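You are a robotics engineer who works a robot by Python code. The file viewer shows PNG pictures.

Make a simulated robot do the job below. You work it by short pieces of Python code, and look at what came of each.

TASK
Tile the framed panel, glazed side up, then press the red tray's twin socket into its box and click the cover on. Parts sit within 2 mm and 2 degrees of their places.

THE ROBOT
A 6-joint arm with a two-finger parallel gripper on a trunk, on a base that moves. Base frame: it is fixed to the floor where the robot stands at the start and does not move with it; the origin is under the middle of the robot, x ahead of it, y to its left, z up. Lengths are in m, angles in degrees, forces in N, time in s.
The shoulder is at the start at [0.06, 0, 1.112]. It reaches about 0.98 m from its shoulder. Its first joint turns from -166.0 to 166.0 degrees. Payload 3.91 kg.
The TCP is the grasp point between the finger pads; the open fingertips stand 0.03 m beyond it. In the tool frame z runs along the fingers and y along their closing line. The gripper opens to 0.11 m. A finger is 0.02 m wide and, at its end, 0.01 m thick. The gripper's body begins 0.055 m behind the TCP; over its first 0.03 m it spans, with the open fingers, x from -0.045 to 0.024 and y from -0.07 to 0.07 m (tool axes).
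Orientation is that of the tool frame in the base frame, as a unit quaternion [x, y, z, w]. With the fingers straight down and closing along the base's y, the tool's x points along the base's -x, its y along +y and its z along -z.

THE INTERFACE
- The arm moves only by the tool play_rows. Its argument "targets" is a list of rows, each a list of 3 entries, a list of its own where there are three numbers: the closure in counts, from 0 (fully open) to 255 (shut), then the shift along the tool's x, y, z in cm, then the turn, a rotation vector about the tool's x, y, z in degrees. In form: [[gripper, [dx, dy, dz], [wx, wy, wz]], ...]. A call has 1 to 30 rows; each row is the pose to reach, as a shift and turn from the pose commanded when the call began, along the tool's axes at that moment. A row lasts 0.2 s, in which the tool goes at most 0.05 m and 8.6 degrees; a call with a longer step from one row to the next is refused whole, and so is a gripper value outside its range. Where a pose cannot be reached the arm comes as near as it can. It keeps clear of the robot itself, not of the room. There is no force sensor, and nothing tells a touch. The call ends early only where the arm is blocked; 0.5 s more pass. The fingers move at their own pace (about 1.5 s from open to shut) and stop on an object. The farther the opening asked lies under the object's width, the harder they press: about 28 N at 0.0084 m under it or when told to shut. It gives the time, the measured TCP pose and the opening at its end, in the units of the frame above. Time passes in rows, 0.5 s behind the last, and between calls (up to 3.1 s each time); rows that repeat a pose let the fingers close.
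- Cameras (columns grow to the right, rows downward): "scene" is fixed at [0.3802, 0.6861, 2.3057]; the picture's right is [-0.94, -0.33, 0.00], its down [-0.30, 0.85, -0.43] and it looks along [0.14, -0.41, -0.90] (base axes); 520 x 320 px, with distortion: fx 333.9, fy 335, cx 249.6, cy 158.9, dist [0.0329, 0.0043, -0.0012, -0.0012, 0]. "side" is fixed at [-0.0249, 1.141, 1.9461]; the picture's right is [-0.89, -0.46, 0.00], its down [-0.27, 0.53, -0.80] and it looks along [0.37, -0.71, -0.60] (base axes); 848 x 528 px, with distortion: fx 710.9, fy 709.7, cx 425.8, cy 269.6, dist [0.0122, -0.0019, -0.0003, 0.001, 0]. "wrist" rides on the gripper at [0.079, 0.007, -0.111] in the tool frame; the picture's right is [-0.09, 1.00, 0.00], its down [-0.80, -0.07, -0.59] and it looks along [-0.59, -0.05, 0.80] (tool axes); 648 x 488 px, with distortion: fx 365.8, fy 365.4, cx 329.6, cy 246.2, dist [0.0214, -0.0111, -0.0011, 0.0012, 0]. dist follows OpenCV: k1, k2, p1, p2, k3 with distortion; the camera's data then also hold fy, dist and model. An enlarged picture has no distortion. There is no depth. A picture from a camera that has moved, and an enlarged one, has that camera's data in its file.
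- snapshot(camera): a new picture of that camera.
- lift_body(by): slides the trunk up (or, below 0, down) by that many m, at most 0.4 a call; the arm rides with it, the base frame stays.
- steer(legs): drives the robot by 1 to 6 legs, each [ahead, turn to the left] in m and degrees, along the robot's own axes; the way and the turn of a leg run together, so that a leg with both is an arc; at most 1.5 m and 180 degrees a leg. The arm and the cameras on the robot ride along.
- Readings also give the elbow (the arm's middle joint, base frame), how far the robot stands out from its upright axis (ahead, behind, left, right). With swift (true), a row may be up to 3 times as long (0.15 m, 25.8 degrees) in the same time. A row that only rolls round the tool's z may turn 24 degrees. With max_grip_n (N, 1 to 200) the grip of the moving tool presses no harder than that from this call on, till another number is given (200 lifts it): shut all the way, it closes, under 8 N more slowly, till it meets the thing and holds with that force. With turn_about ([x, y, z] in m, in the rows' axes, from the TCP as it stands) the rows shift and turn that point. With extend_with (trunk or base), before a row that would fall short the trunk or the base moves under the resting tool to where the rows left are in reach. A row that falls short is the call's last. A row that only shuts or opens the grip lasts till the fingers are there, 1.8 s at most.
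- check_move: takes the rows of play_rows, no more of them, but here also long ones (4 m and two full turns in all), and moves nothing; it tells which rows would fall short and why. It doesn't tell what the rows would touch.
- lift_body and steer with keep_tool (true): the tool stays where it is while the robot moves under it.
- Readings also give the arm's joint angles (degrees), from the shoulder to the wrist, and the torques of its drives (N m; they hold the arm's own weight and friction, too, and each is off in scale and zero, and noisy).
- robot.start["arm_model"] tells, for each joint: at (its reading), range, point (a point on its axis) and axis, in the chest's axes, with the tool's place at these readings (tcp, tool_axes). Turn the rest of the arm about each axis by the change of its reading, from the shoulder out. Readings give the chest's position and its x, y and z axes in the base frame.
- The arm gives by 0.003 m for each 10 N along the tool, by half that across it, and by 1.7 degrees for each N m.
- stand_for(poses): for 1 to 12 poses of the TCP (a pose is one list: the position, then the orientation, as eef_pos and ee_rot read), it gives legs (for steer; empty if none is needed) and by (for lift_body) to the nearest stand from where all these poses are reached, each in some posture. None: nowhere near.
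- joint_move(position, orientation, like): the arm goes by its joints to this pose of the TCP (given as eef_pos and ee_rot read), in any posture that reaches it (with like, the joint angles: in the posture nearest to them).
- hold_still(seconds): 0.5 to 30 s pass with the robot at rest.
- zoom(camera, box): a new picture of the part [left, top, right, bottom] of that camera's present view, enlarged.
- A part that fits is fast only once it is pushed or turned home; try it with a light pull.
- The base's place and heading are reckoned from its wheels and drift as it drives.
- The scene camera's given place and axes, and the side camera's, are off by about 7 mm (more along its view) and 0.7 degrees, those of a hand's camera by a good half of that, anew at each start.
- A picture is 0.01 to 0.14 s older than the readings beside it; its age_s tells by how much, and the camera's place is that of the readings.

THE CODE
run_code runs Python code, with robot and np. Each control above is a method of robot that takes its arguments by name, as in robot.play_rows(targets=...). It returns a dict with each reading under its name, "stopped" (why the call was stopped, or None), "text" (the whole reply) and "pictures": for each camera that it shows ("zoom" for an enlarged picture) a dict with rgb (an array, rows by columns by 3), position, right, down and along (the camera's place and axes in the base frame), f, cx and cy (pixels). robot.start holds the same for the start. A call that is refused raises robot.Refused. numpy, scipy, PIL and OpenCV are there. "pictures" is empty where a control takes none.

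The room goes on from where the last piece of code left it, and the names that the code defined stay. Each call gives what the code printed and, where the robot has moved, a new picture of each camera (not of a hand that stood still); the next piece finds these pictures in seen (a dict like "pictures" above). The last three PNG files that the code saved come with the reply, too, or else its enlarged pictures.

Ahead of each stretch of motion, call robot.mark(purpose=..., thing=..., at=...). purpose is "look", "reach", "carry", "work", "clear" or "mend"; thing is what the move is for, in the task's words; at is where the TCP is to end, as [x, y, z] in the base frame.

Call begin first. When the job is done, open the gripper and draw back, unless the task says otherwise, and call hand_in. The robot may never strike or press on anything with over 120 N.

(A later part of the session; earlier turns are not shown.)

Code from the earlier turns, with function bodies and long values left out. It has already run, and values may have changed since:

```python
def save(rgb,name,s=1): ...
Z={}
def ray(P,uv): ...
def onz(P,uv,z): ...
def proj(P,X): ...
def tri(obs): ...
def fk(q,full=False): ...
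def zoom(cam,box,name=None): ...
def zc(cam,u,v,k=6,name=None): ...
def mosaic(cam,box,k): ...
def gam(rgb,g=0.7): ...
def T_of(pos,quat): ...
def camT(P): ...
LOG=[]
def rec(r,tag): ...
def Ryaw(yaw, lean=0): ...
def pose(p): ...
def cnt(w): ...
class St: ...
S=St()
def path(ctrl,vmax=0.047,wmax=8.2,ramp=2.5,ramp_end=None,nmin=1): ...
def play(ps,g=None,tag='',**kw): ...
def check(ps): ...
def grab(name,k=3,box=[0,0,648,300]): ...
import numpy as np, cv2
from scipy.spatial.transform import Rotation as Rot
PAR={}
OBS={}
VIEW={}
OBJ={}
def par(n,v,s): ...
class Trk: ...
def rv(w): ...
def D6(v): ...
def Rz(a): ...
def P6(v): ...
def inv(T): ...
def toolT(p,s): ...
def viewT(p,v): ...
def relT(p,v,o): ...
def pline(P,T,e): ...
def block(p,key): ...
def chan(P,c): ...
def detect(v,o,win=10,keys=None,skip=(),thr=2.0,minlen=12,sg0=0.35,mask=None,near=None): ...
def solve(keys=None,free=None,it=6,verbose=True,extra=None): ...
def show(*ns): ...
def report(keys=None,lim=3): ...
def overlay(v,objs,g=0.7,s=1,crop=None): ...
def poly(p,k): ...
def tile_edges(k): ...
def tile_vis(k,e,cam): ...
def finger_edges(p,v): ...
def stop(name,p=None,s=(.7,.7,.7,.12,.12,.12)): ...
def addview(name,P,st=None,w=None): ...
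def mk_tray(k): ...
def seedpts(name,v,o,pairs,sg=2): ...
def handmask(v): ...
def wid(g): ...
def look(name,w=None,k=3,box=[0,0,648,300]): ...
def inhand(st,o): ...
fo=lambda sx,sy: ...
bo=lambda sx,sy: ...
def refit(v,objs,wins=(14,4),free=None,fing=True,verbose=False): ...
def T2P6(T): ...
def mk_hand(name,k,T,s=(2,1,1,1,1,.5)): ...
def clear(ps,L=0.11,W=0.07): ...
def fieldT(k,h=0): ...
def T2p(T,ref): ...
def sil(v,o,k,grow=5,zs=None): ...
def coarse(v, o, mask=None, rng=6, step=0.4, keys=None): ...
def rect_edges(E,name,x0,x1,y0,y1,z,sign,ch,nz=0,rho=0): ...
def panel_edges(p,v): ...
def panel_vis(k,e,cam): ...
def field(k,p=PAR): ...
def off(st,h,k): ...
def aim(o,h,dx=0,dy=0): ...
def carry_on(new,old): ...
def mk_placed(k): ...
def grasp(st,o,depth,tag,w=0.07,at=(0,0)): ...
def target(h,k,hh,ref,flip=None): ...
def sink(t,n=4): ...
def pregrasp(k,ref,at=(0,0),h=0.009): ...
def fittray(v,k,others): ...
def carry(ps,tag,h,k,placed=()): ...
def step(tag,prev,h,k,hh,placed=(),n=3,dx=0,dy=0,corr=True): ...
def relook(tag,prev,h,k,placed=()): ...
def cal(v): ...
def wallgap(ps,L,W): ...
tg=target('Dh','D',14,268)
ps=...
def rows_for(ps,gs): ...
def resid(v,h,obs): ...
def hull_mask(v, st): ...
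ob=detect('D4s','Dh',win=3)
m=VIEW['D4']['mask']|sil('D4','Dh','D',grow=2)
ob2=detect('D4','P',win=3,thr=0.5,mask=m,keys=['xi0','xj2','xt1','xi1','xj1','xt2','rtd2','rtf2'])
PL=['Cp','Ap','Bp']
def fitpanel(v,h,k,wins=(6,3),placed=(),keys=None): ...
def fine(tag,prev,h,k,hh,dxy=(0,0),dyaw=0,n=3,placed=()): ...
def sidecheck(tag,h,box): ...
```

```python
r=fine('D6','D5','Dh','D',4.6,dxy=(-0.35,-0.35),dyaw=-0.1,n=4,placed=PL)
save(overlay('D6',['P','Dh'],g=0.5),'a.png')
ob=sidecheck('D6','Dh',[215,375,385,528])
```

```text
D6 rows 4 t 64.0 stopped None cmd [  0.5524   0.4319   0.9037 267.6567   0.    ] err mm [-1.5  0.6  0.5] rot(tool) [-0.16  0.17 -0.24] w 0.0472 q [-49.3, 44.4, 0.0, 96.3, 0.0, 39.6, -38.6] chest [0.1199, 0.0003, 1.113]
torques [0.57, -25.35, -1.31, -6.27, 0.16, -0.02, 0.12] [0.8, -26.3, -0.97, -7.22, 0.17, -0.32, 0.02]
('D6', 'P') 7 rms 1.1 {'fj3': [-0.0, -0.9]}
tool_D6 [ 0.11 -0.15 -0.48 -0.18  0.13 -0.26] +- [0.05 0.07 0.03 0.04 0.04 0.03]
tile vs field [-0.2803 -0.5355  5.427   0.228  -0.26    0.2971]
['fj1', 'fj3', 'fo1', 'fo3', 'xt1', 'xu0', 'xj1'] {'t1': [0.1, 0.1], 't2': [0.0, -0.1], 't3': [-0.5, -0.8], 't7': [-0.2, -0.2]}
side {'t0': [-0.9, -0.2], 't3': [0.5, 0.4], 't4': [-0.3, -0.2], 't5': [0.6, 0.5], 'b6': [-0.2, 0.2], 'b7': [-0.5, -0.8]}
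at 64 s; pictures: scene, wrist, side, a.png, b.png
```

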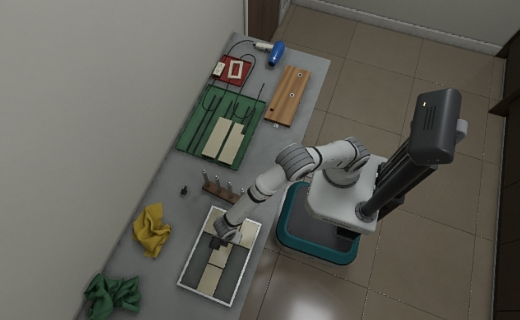

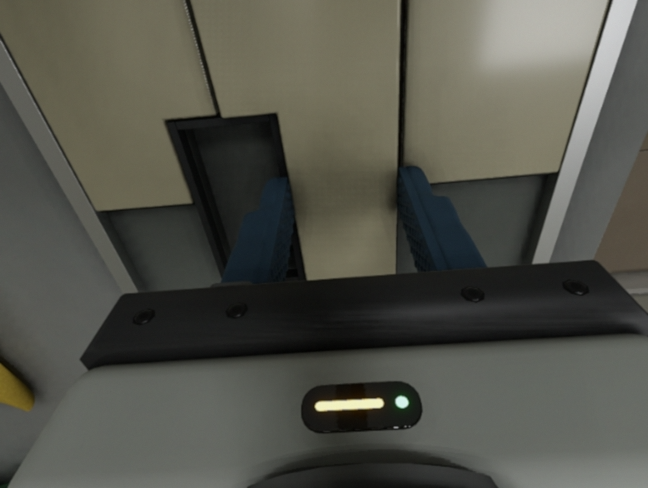

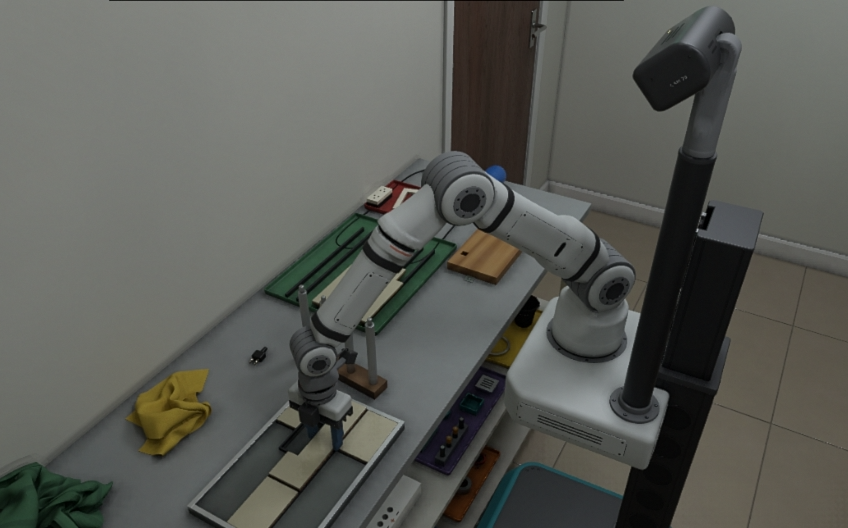

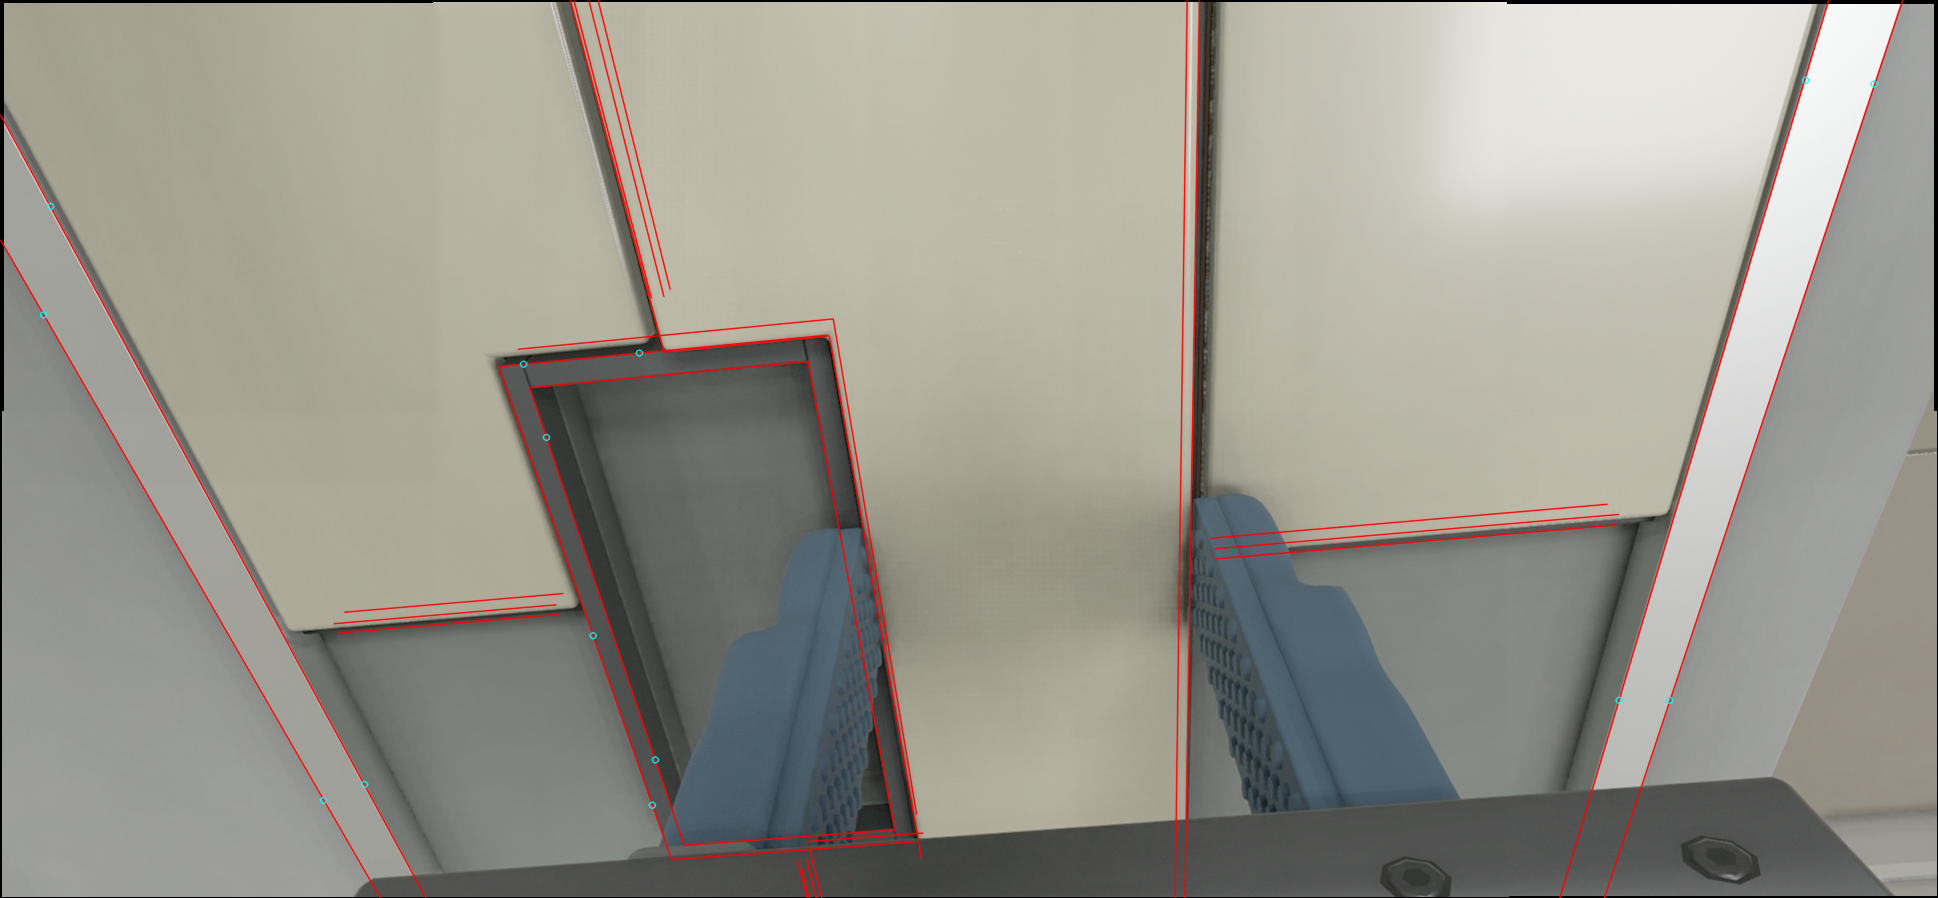

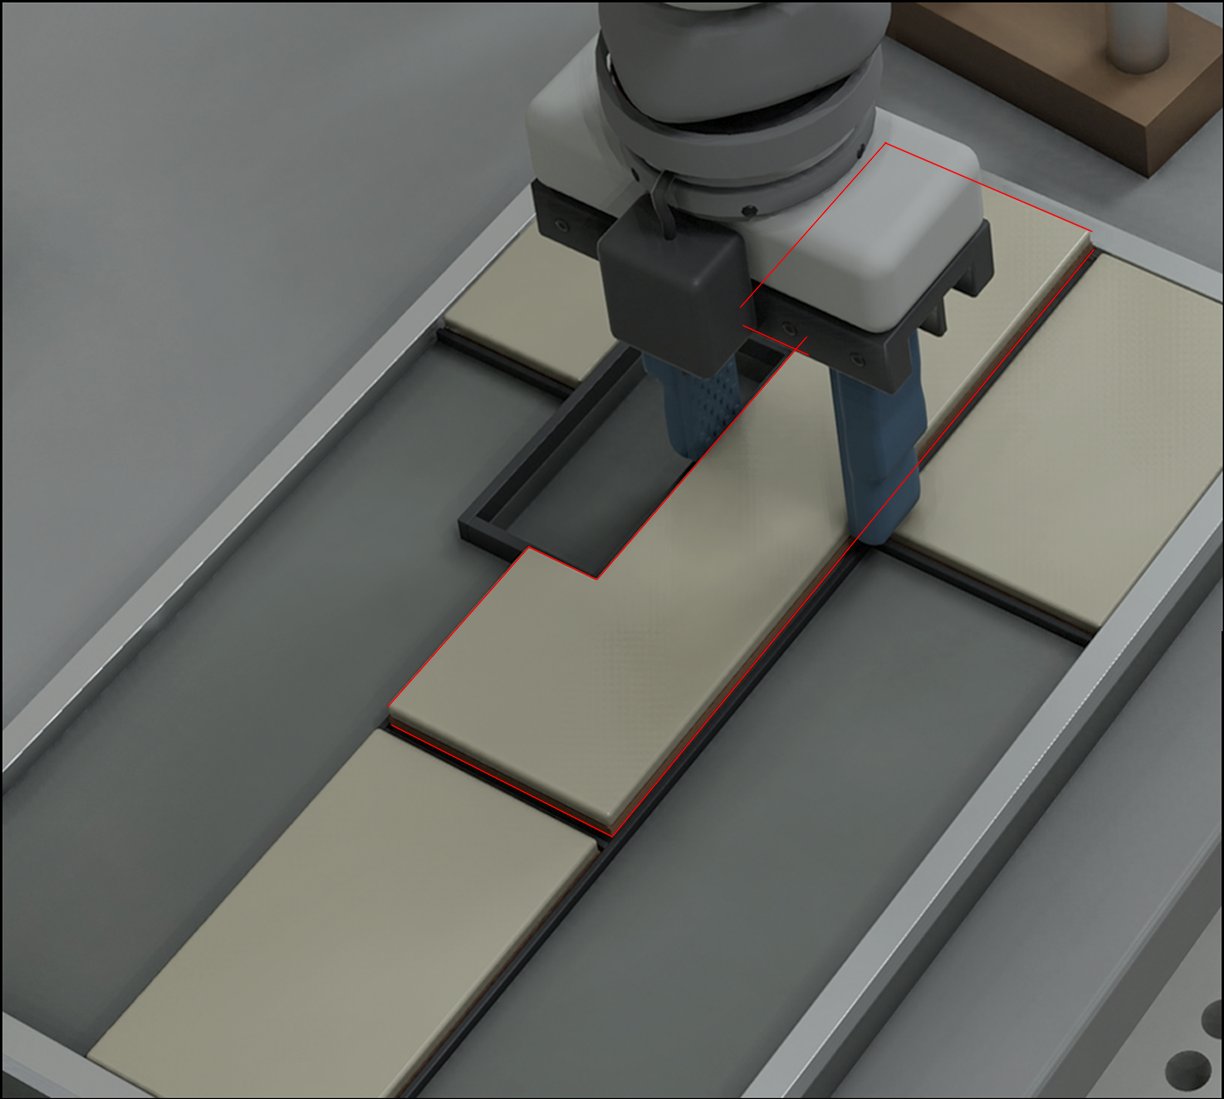

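```python
r=fine('D7','D6','Dh','D',5.1,dxy=(0.15,0.25),dyaw=-0.1,n=2,placed=PL)
save(overlay('D7',['P','Dh'],g=0.5,crop=[400,0,1400,898]),'a.png')
ob=sidecheck('D7','Dh',[215,375,385,528])
```

```text
D7 rows 2 t 65.0 stopped None cmd [  0.5525   0.4321   0.9034 267.5567   0.    ] err mm [-0.8  0.9 -0.3] rot(tool) [-0.08  0.08 -0.17] w 0.0472 q [-49.4, 44.4, 0.0, 96.5, -0.1, 39.1, -38.2] chest [0.1199, 0.0002, 1.113]
torques [1.23, -25.6, -1.18, -7.21, 0.19, -0.23, 0.0] [0.57, -25.35, -1.31, -6.27, 0.16, -0.02, 0.12]
('D7', 'P') 7 rms 1.1 {'fj3': [-0.1, -0.9]}
tool_D7 [ 0.26  0.01  0.5  -0.01  0.02 -0.04] +- [0.05 0.07 0.03 0.04 0.04 0.03]
tile vs field [-0.1954 -0.4482  4.1622 -0.0934 -0.1563  0.1238]
['fj1', 'fj3', 'fo1', 'fo3', 'xt1', 'xu0', 'xj1'] {'t1': [0.3, 0.1], 't2': [0.1, -0.0], 't3': [-0.7, -0.8], 't7': [-0.1, -0.2]}
side {'t0': [-1.0, -0.7], 't3': [-0.8, -0.9], 't4': [-0.8, -0.6], 't5': [-0.7, -0.9], 'b6': [0.3, 1.0], 'b7': [1.0, 0.5]}
at 65 s; pictures: scene, wrist, side, a.png, b.png
```

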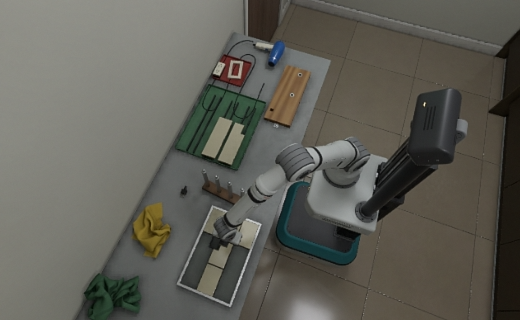

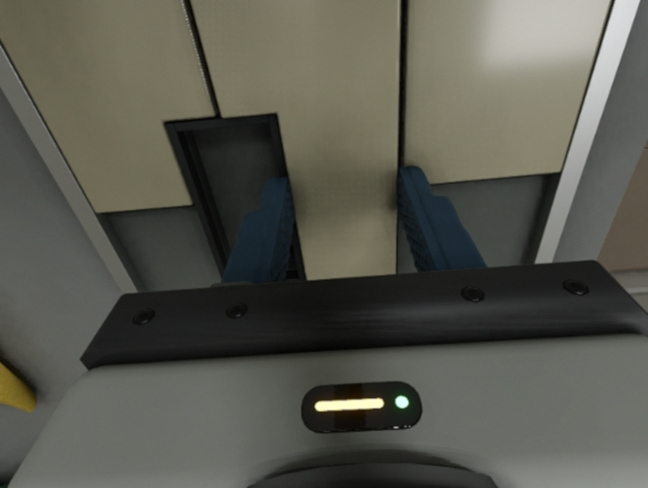

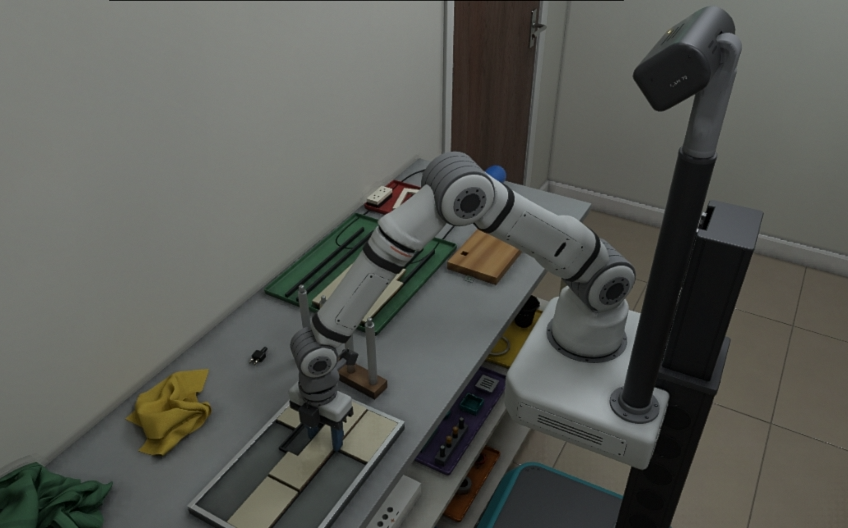

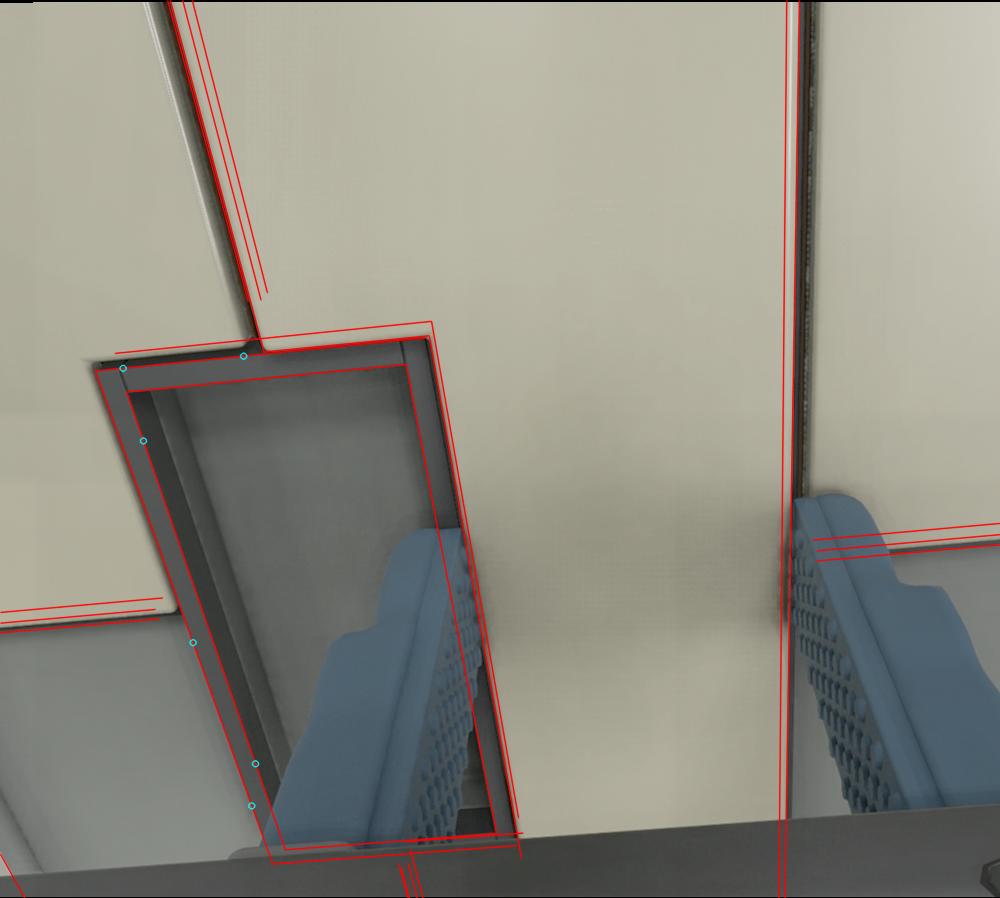

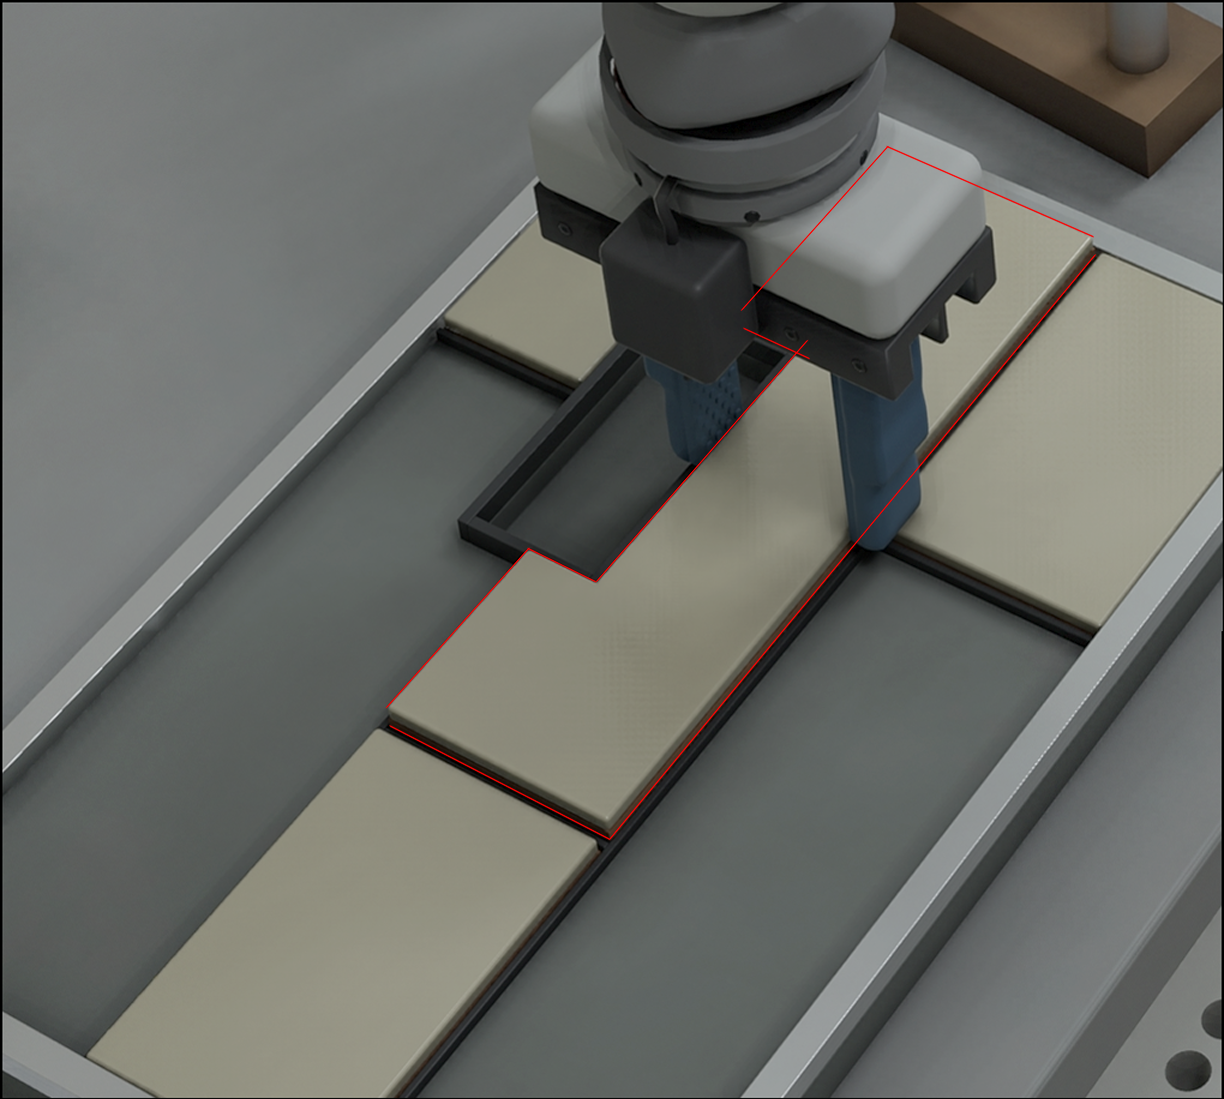

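```python
relook('D7b','D7','Dh','D',PL)
ob=sidecheck('D7b','Dh',[215,375,385,528])
for v in ['D4s','D6s','D7s','D7bs']:
    m=VIEW[v]['mask']|sil(v,'Dh','D',grow=3)
    for o in PL: m=m|sil(v,o,o[0],grow=0)
    print(v,resid(v,'P',detect(v,'P',win=2.5,mask=m,thr=1.2,keys=['fi1','fj1','fo1','fp1','fi3','fj3','rba3','rta1','rbd2','rbf2','xt1','xb2'])))
Z['tmp']=mosaic('wrist',[170,0,430,170],6); save(gam(Z['tmp']['rgb'],0.45),'a.png')
```

```text
('D7b', 'P') 7 rms 1.1 {'fj3': [-0.1, -0.9]}
tool_D7b [ 0.27  0.01  0.5  -0.01  0.02 -0.04] +- [0.05 0.07 0.03 0.04 0.04 0.03]
tile vs field [-0.1955 -0.4505  4.1621 -0.0942 -0.1566  0.1234]
side {'t0': [-1.0, -0.7], 't3': [-0.8, -0.9], 't4': [-0.8, -0.6], 't5': [-0.7, -0.9], 'b6': [0.3, 0.7], 'b7': [1.1, 0.5]}
D4s {'fi3': [-0.1, 0.0], 'fj1': [0.7, 0.8], 'fo1': [0.0, 0.1], 'rta1': [0.1, 0.4], 'rba3': [-0.1, -0.1], 'rbd2': [-0.1, -0.2], 'rbf2': [0.0, -0.0], 'xt1': [-0.1, 0.0], 'xb2': [-0.1, 0.0]}
D6s {'fi3': [-0.1, 0.0], 'fj1': [0.7, 0.8], 'fo1': [0.0, 0.1], 'rba3': [-0.1, -0.1], 'rbd2': [-0.1, -0.2], 'rbf2': [0.1, -0.0], 'xt1': [-0.1, -0.0], 'xb2': [-0.0, 0.0]}
D7s {'fi3': [-0.1, 0.0], 'fj1': [0.7, 0.8], 'fo1': [0.0, 0.1], 'rba3': [-0.1, -0.1], 'rbd2': [-0.1, -0.2], 'rbf2': [0.1, -0.0], 'xt1': [-0.1, -0.0], 'xb2': [-0.0, 0.0]}
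D7bs {'fi3': [-0.1, 0.0], 'fj1': [0.7, 0.8], 'fo1': [0.0, 0.1], 'rba3': [-0.1, -0.1], 'rbd2': [-0.1, -0.2], 'rbf2': [0.1, -0.0], 'xt1': [-0.1, -0.0], 'xb2': [-0.0, 0.0]}
at 65 s; pictures: b.png, a.png
```

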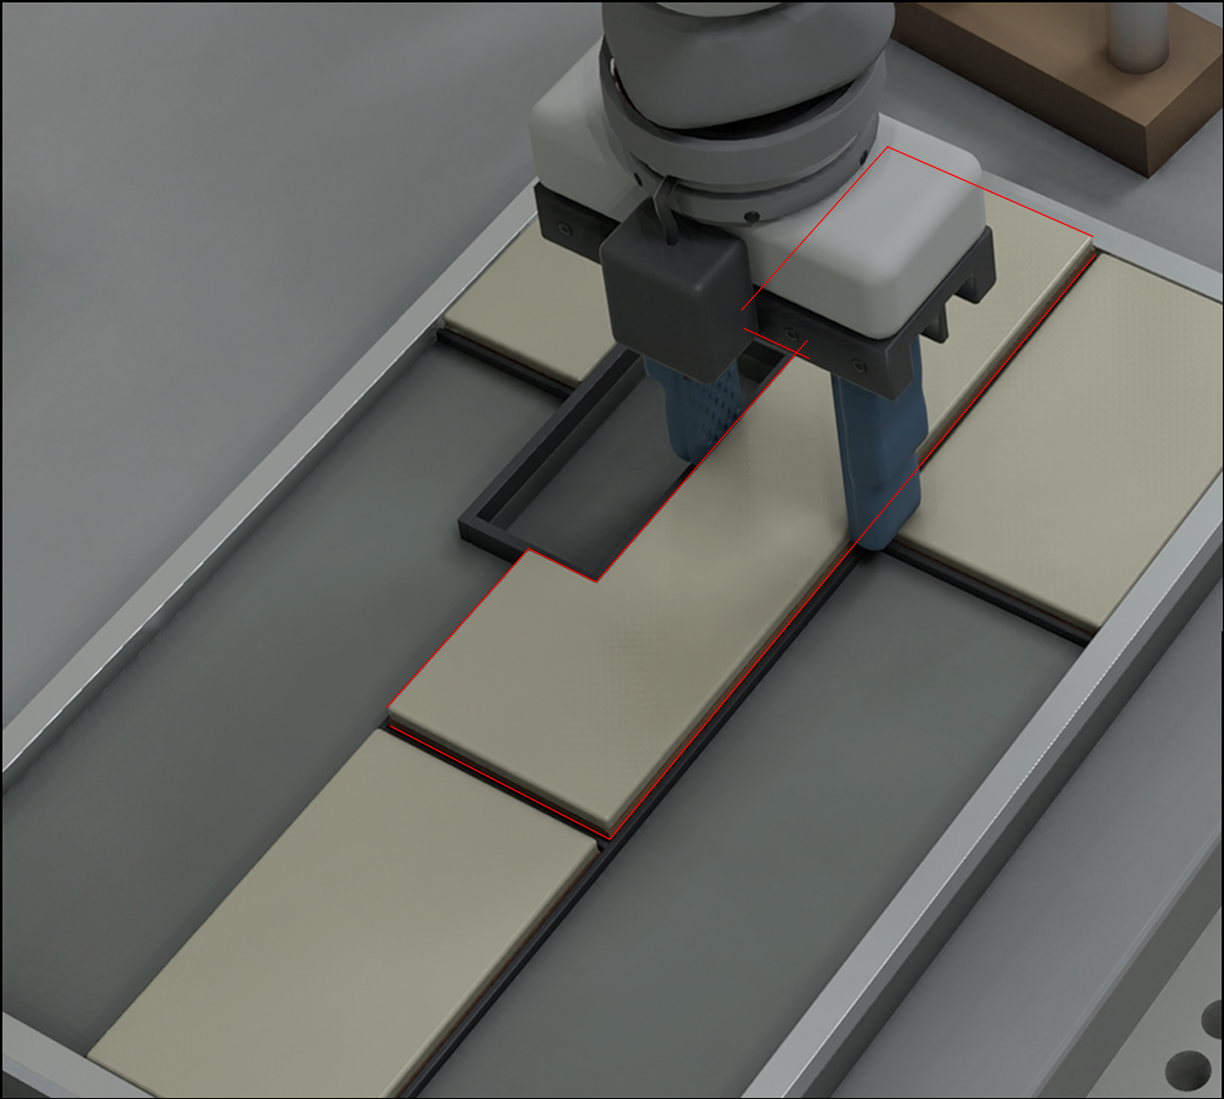

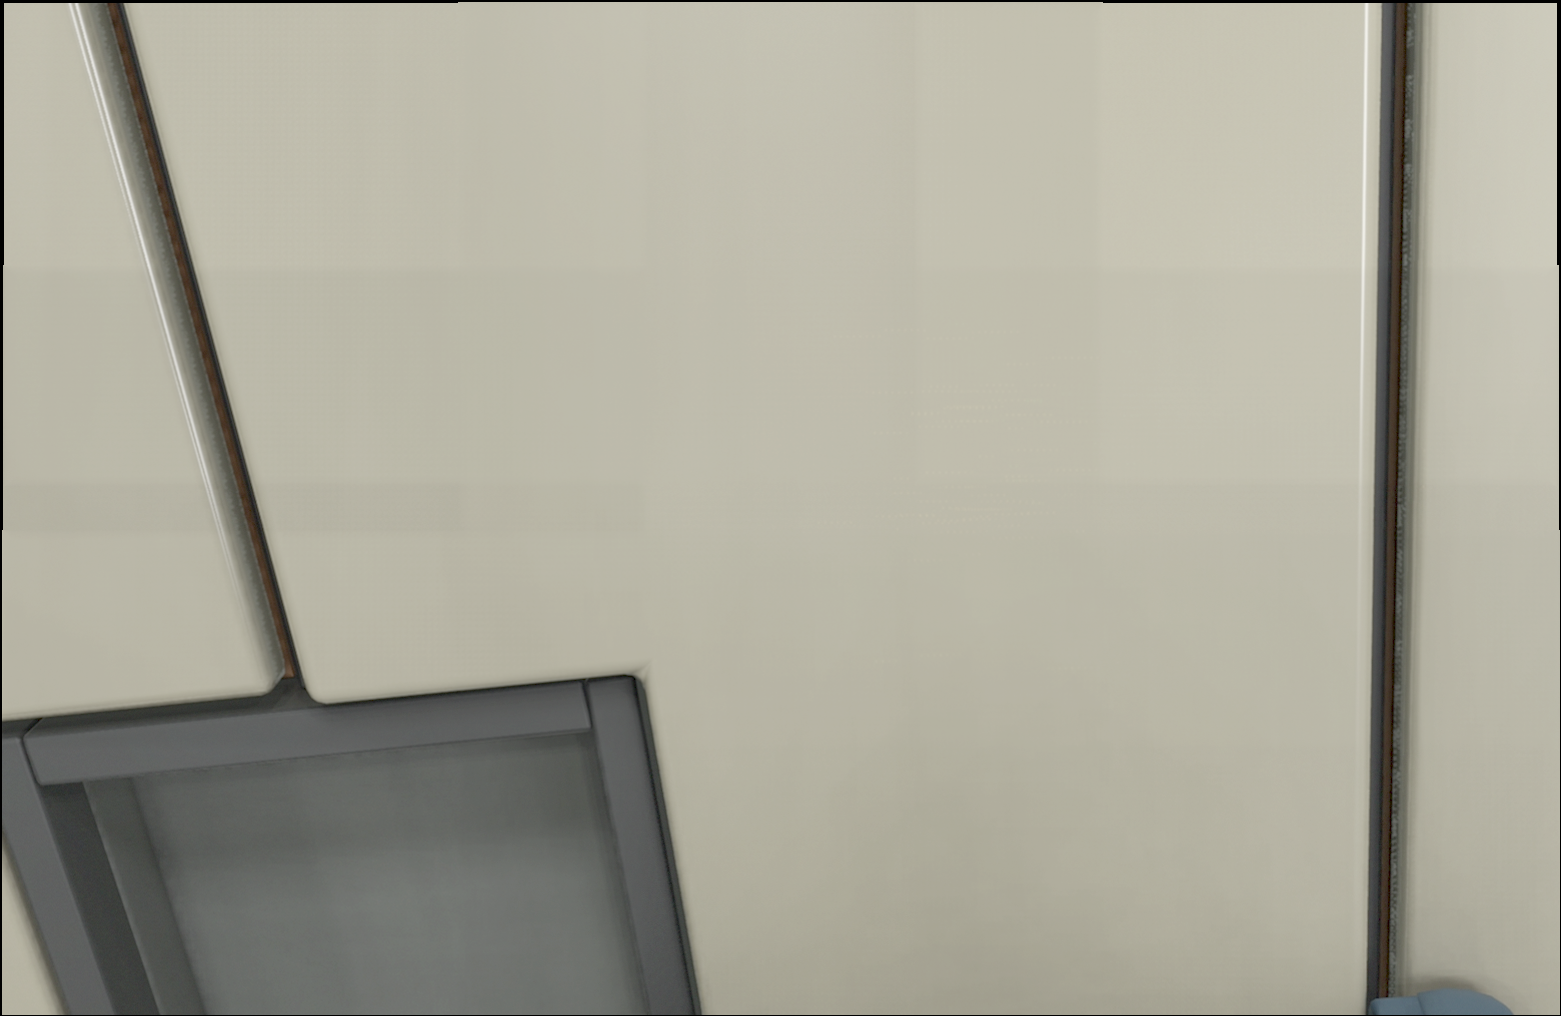

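```python
robot.mark(purpose='clear',thing='long U-notched tile',at=list(S.p[:3]))
r=play([S.p],g=cnt(0.055),tag='D8')
mk_placed('D'); PL=['Cp','Ap','Bp','Dp']
look('D8'); carry_on('D8','D7'); fitpanel('D8',None,None,wins=(8,3),placed=PL)
print(resid('D8','Dp',detect('D8','Dp',win=8)))
save(overlay('D8',['Dp'],g=0.6),'a.png')
ob=sidecheck('D8','Dp',[215,375,385,528])
```

```text
D8 rows 1 t 65.5 stopped None cmd [  0.5525   0.4321   0.9034 267.5567   0.    ] err mm [-1.5  1.6  0.7] rot(tool) [-0.08  0.08 -0.17] w 0.0543 q [-49.3, 44.4, 0.0, 96.3, -0.1, 39.3, -38.3] chest [0.1199, 0.0002, 1.113]
('D8', 'P') 9 rms 3.1 {'fj3': [-0.1, -1.8], 'fo1': [0.3, 1.2], 'xi3': [3.0, 2.4], 'xj1': [1.3, 0.5]}
tool_D8 [ 0.02 -0.18 -0.23  0.09 -0.01  0.01] +- [0.05 0.05 0.03 0.03 0.04 0.02]
{'t1': [-2.1, -1.5], 't2': [-2.5, -2.5], 't3': [-2.9, -2.0], 't7': [0.6, 1.4]}
side {'t0': [0.1, 0.1], 't3': [-0.3, -0.4], 't4': [0.3, 0.4], 't5': [-0.4, -0.5]}
at 66 s; pictures: scene, wrist, side, a.png, b.png
```

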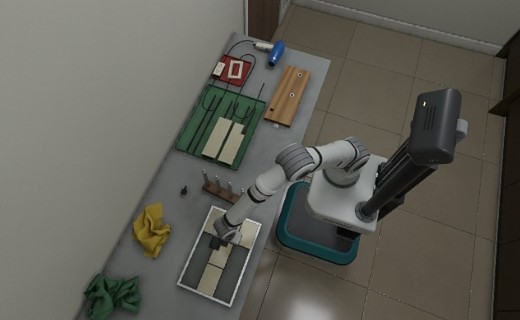

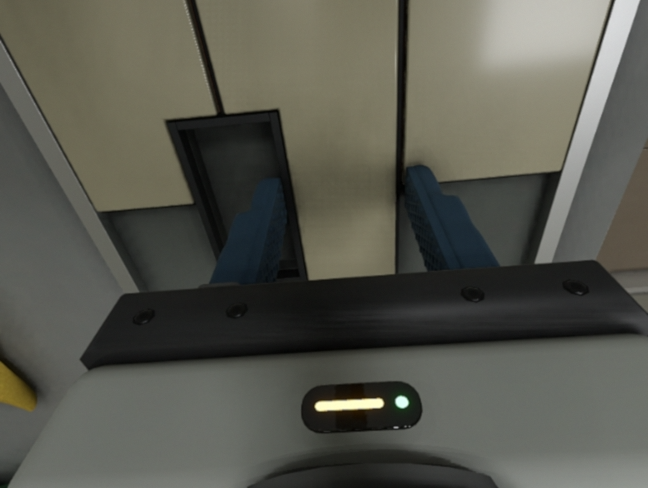

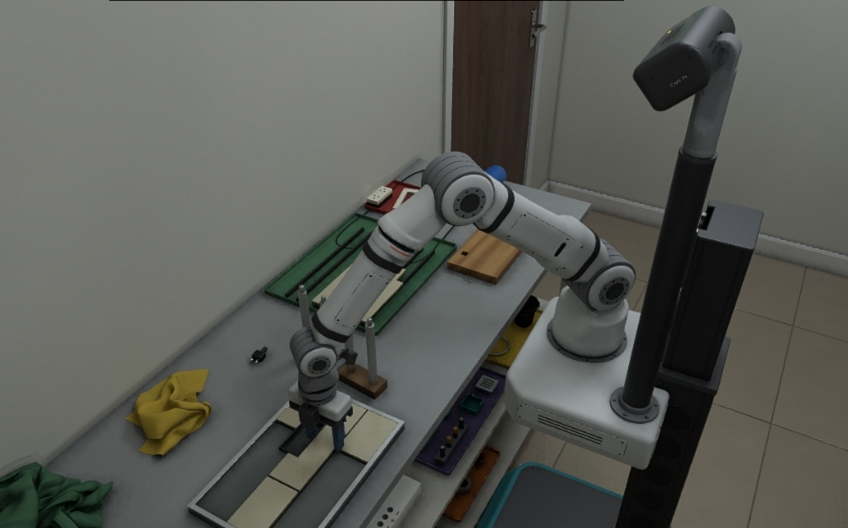

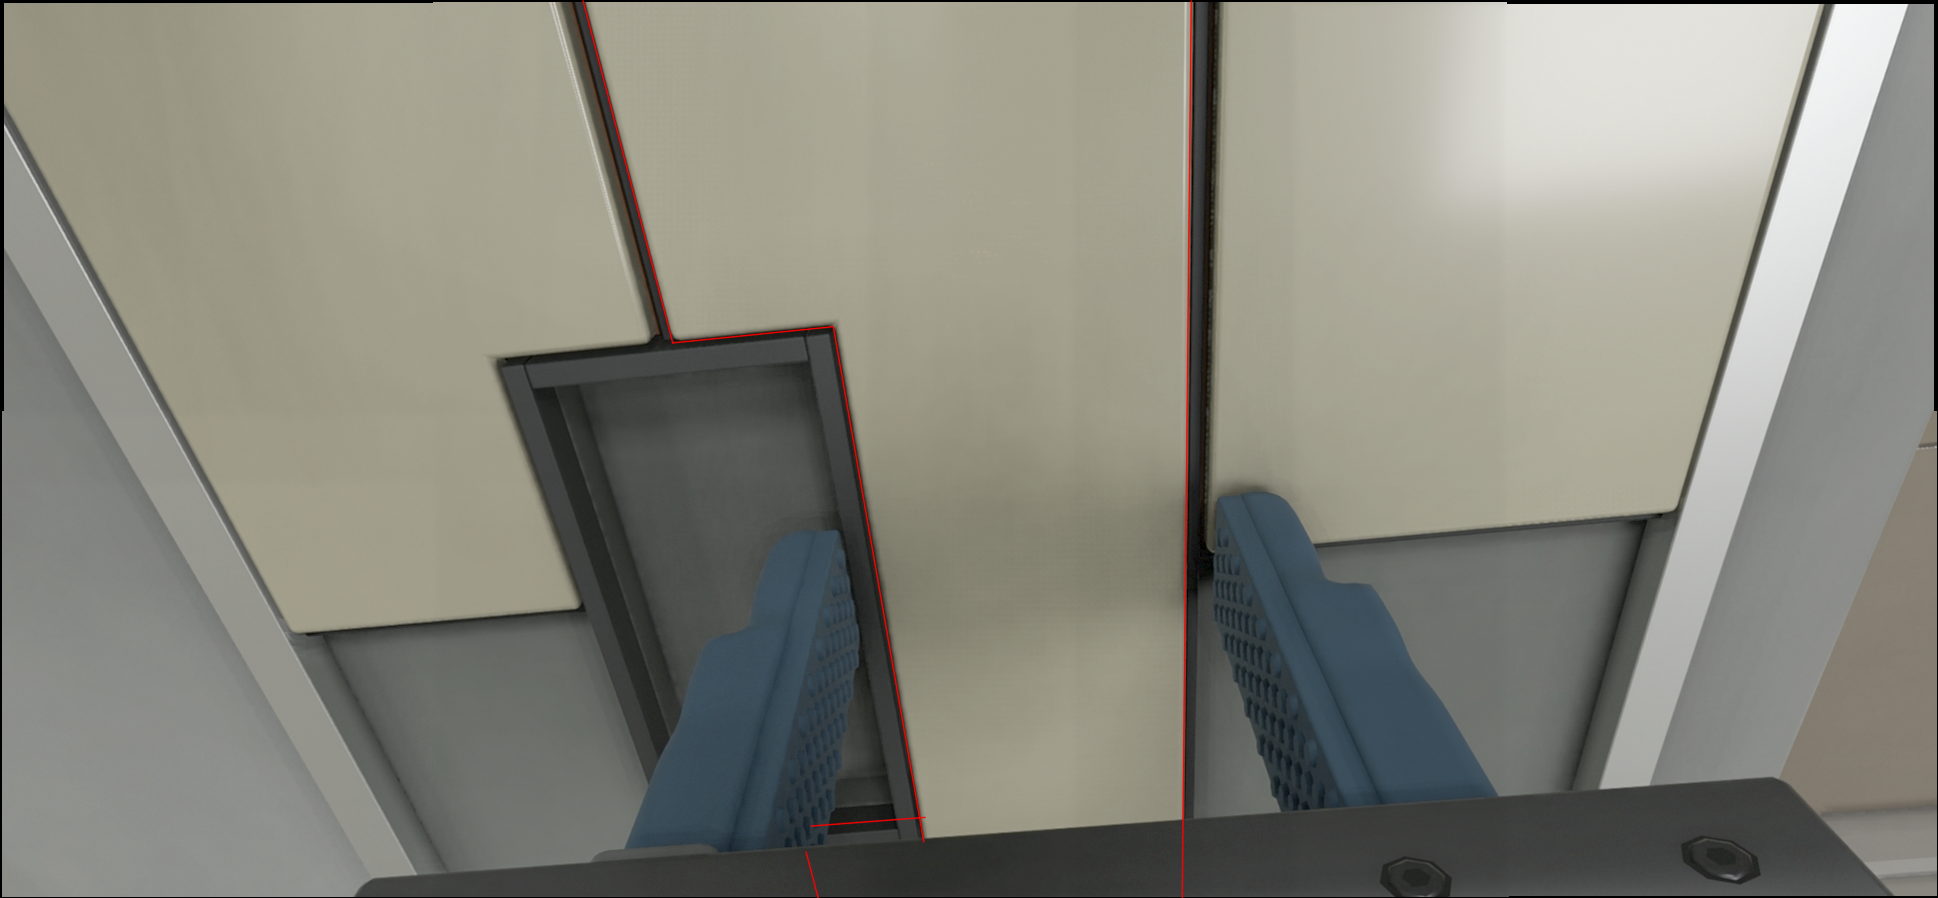

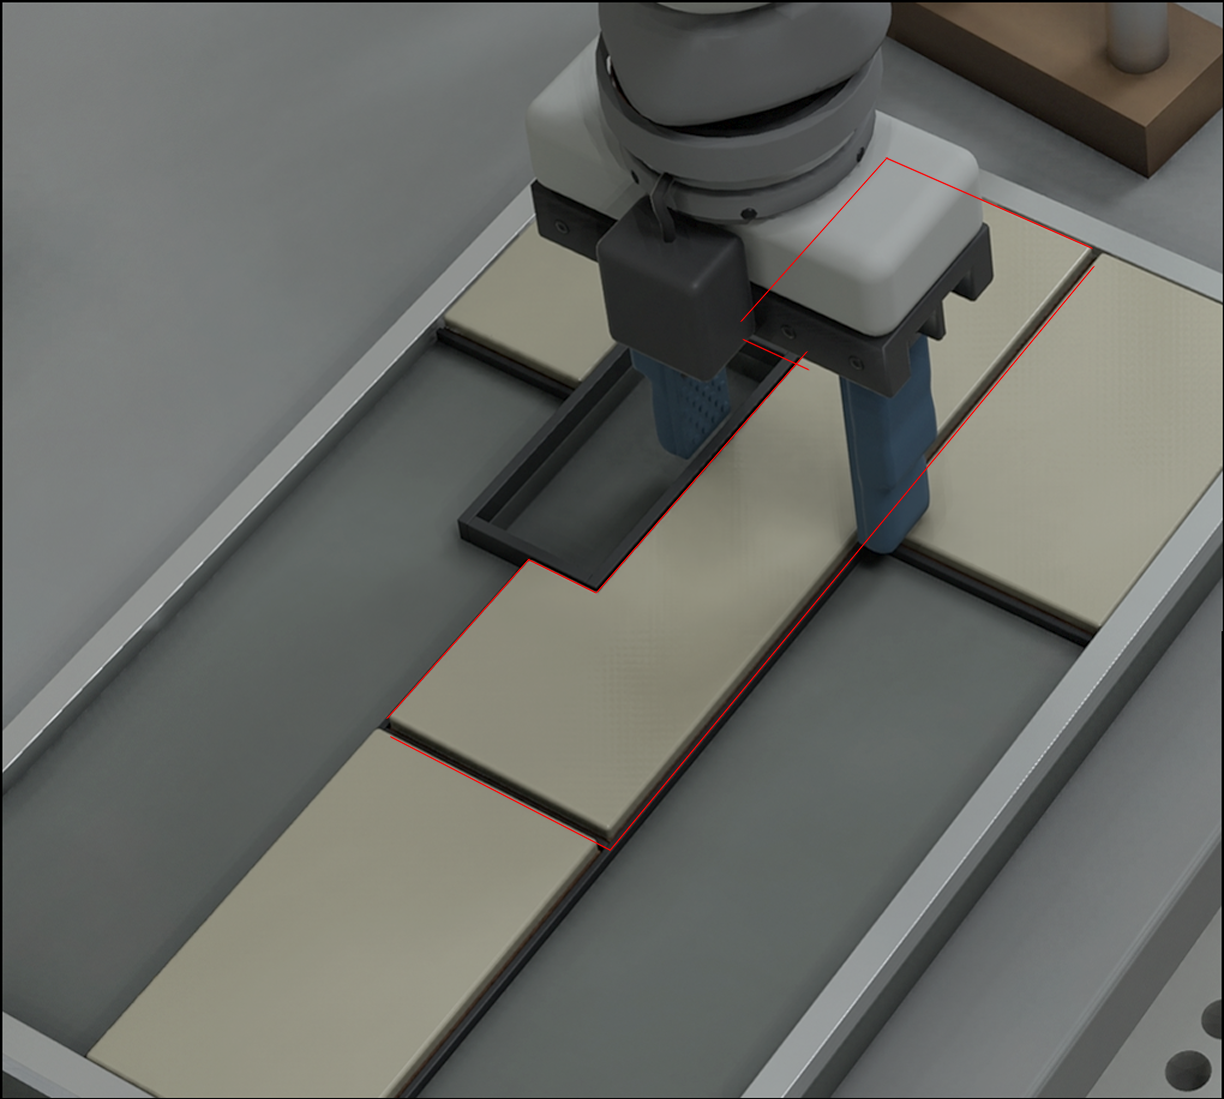

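```python
for k in [('D6','P'),('D7','P'),('D7b','P'),('D8','P'),('D5','P')]: OBS.pop(k,None)
tg=pregrasp('F',268,(0,5.5)); print(tg,PAR['pE'],PAR['pF'])
robot.mark(purpose='reach',thing='long corner-notched tile',at=list(tg[:3]-[0,0,0.012]))
p0=S.p.copy()
ps=path([[p0[0],p0[1],1.0,p0[3]],[0.555,0.44,1.17,p0[3]],[0.62,0.16,1.17,tg[3]],[0.69,0.0,1.09,tg[3]],[tg[0],tg[1],0.96,tg[3]],tg],ramp=2,ramp_end=4)
c=check(ps); print(len(ps),clear(ps,0.02,0.09),c)
if clear(ps,0.02,0.09)[0]>0.03 and 'every row' in c:
    r=play(ps,g=[S.g]*3+[cnt(0.0755)]*(len(ps)-3),tag='F1'); look('F1'); fittray('F1','F','E')
    save(overlay('F1',['E','F','fing']),'a.png')
    Z['tmp']=mosaic('side',[185,372,410,528],6); save(gam(Z['tmp']['rgb'],0.6),'b.png')
```

```text
[  0.695   -0.0077   0.9136 267.8193   0.    ] [780.1079 -19.4016  -2.1734] [694.8335 -13.1572  -2.1807]
21 (0.048, array([  0.553,   0.432,   0.926, 267.557,   0.   ])) every row is in reach
F1 rows 21 t 70.1 stopped None cmd [  0.695   -0.0077   0.9136 267.8193   0.    ] err mm [-0.7  0.8 -1. ] rot(tool) [0.   0.   0.09] w 0.0754 q [0.9, 38.0, 0.0, 108.2, -0.1, 33.8, -88.5] chest [0.12, 0.0001, 1.113]
coarse [0.4 2.4]
('F1', 'F') 3 rms 0.4 {}
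('F1', 'E') 2 rms 0.4 {}
tool_F1 [-0.    0.37 -0.21 -0.04  0.    0.18] +- [0.7  0.06 0.1  0.06 0.06 0.03]
[[-0.0032 -1.      0.0001  0.0055]
 [-1.      0.0032  0.0006 -0.0004]
 [-0.0006 -0.0001 -1.      0.0392]
 [ 0.      0.      0.      1.    ]]
at 70 s; pictures: scene, wrist, side, a.png, b.png
```

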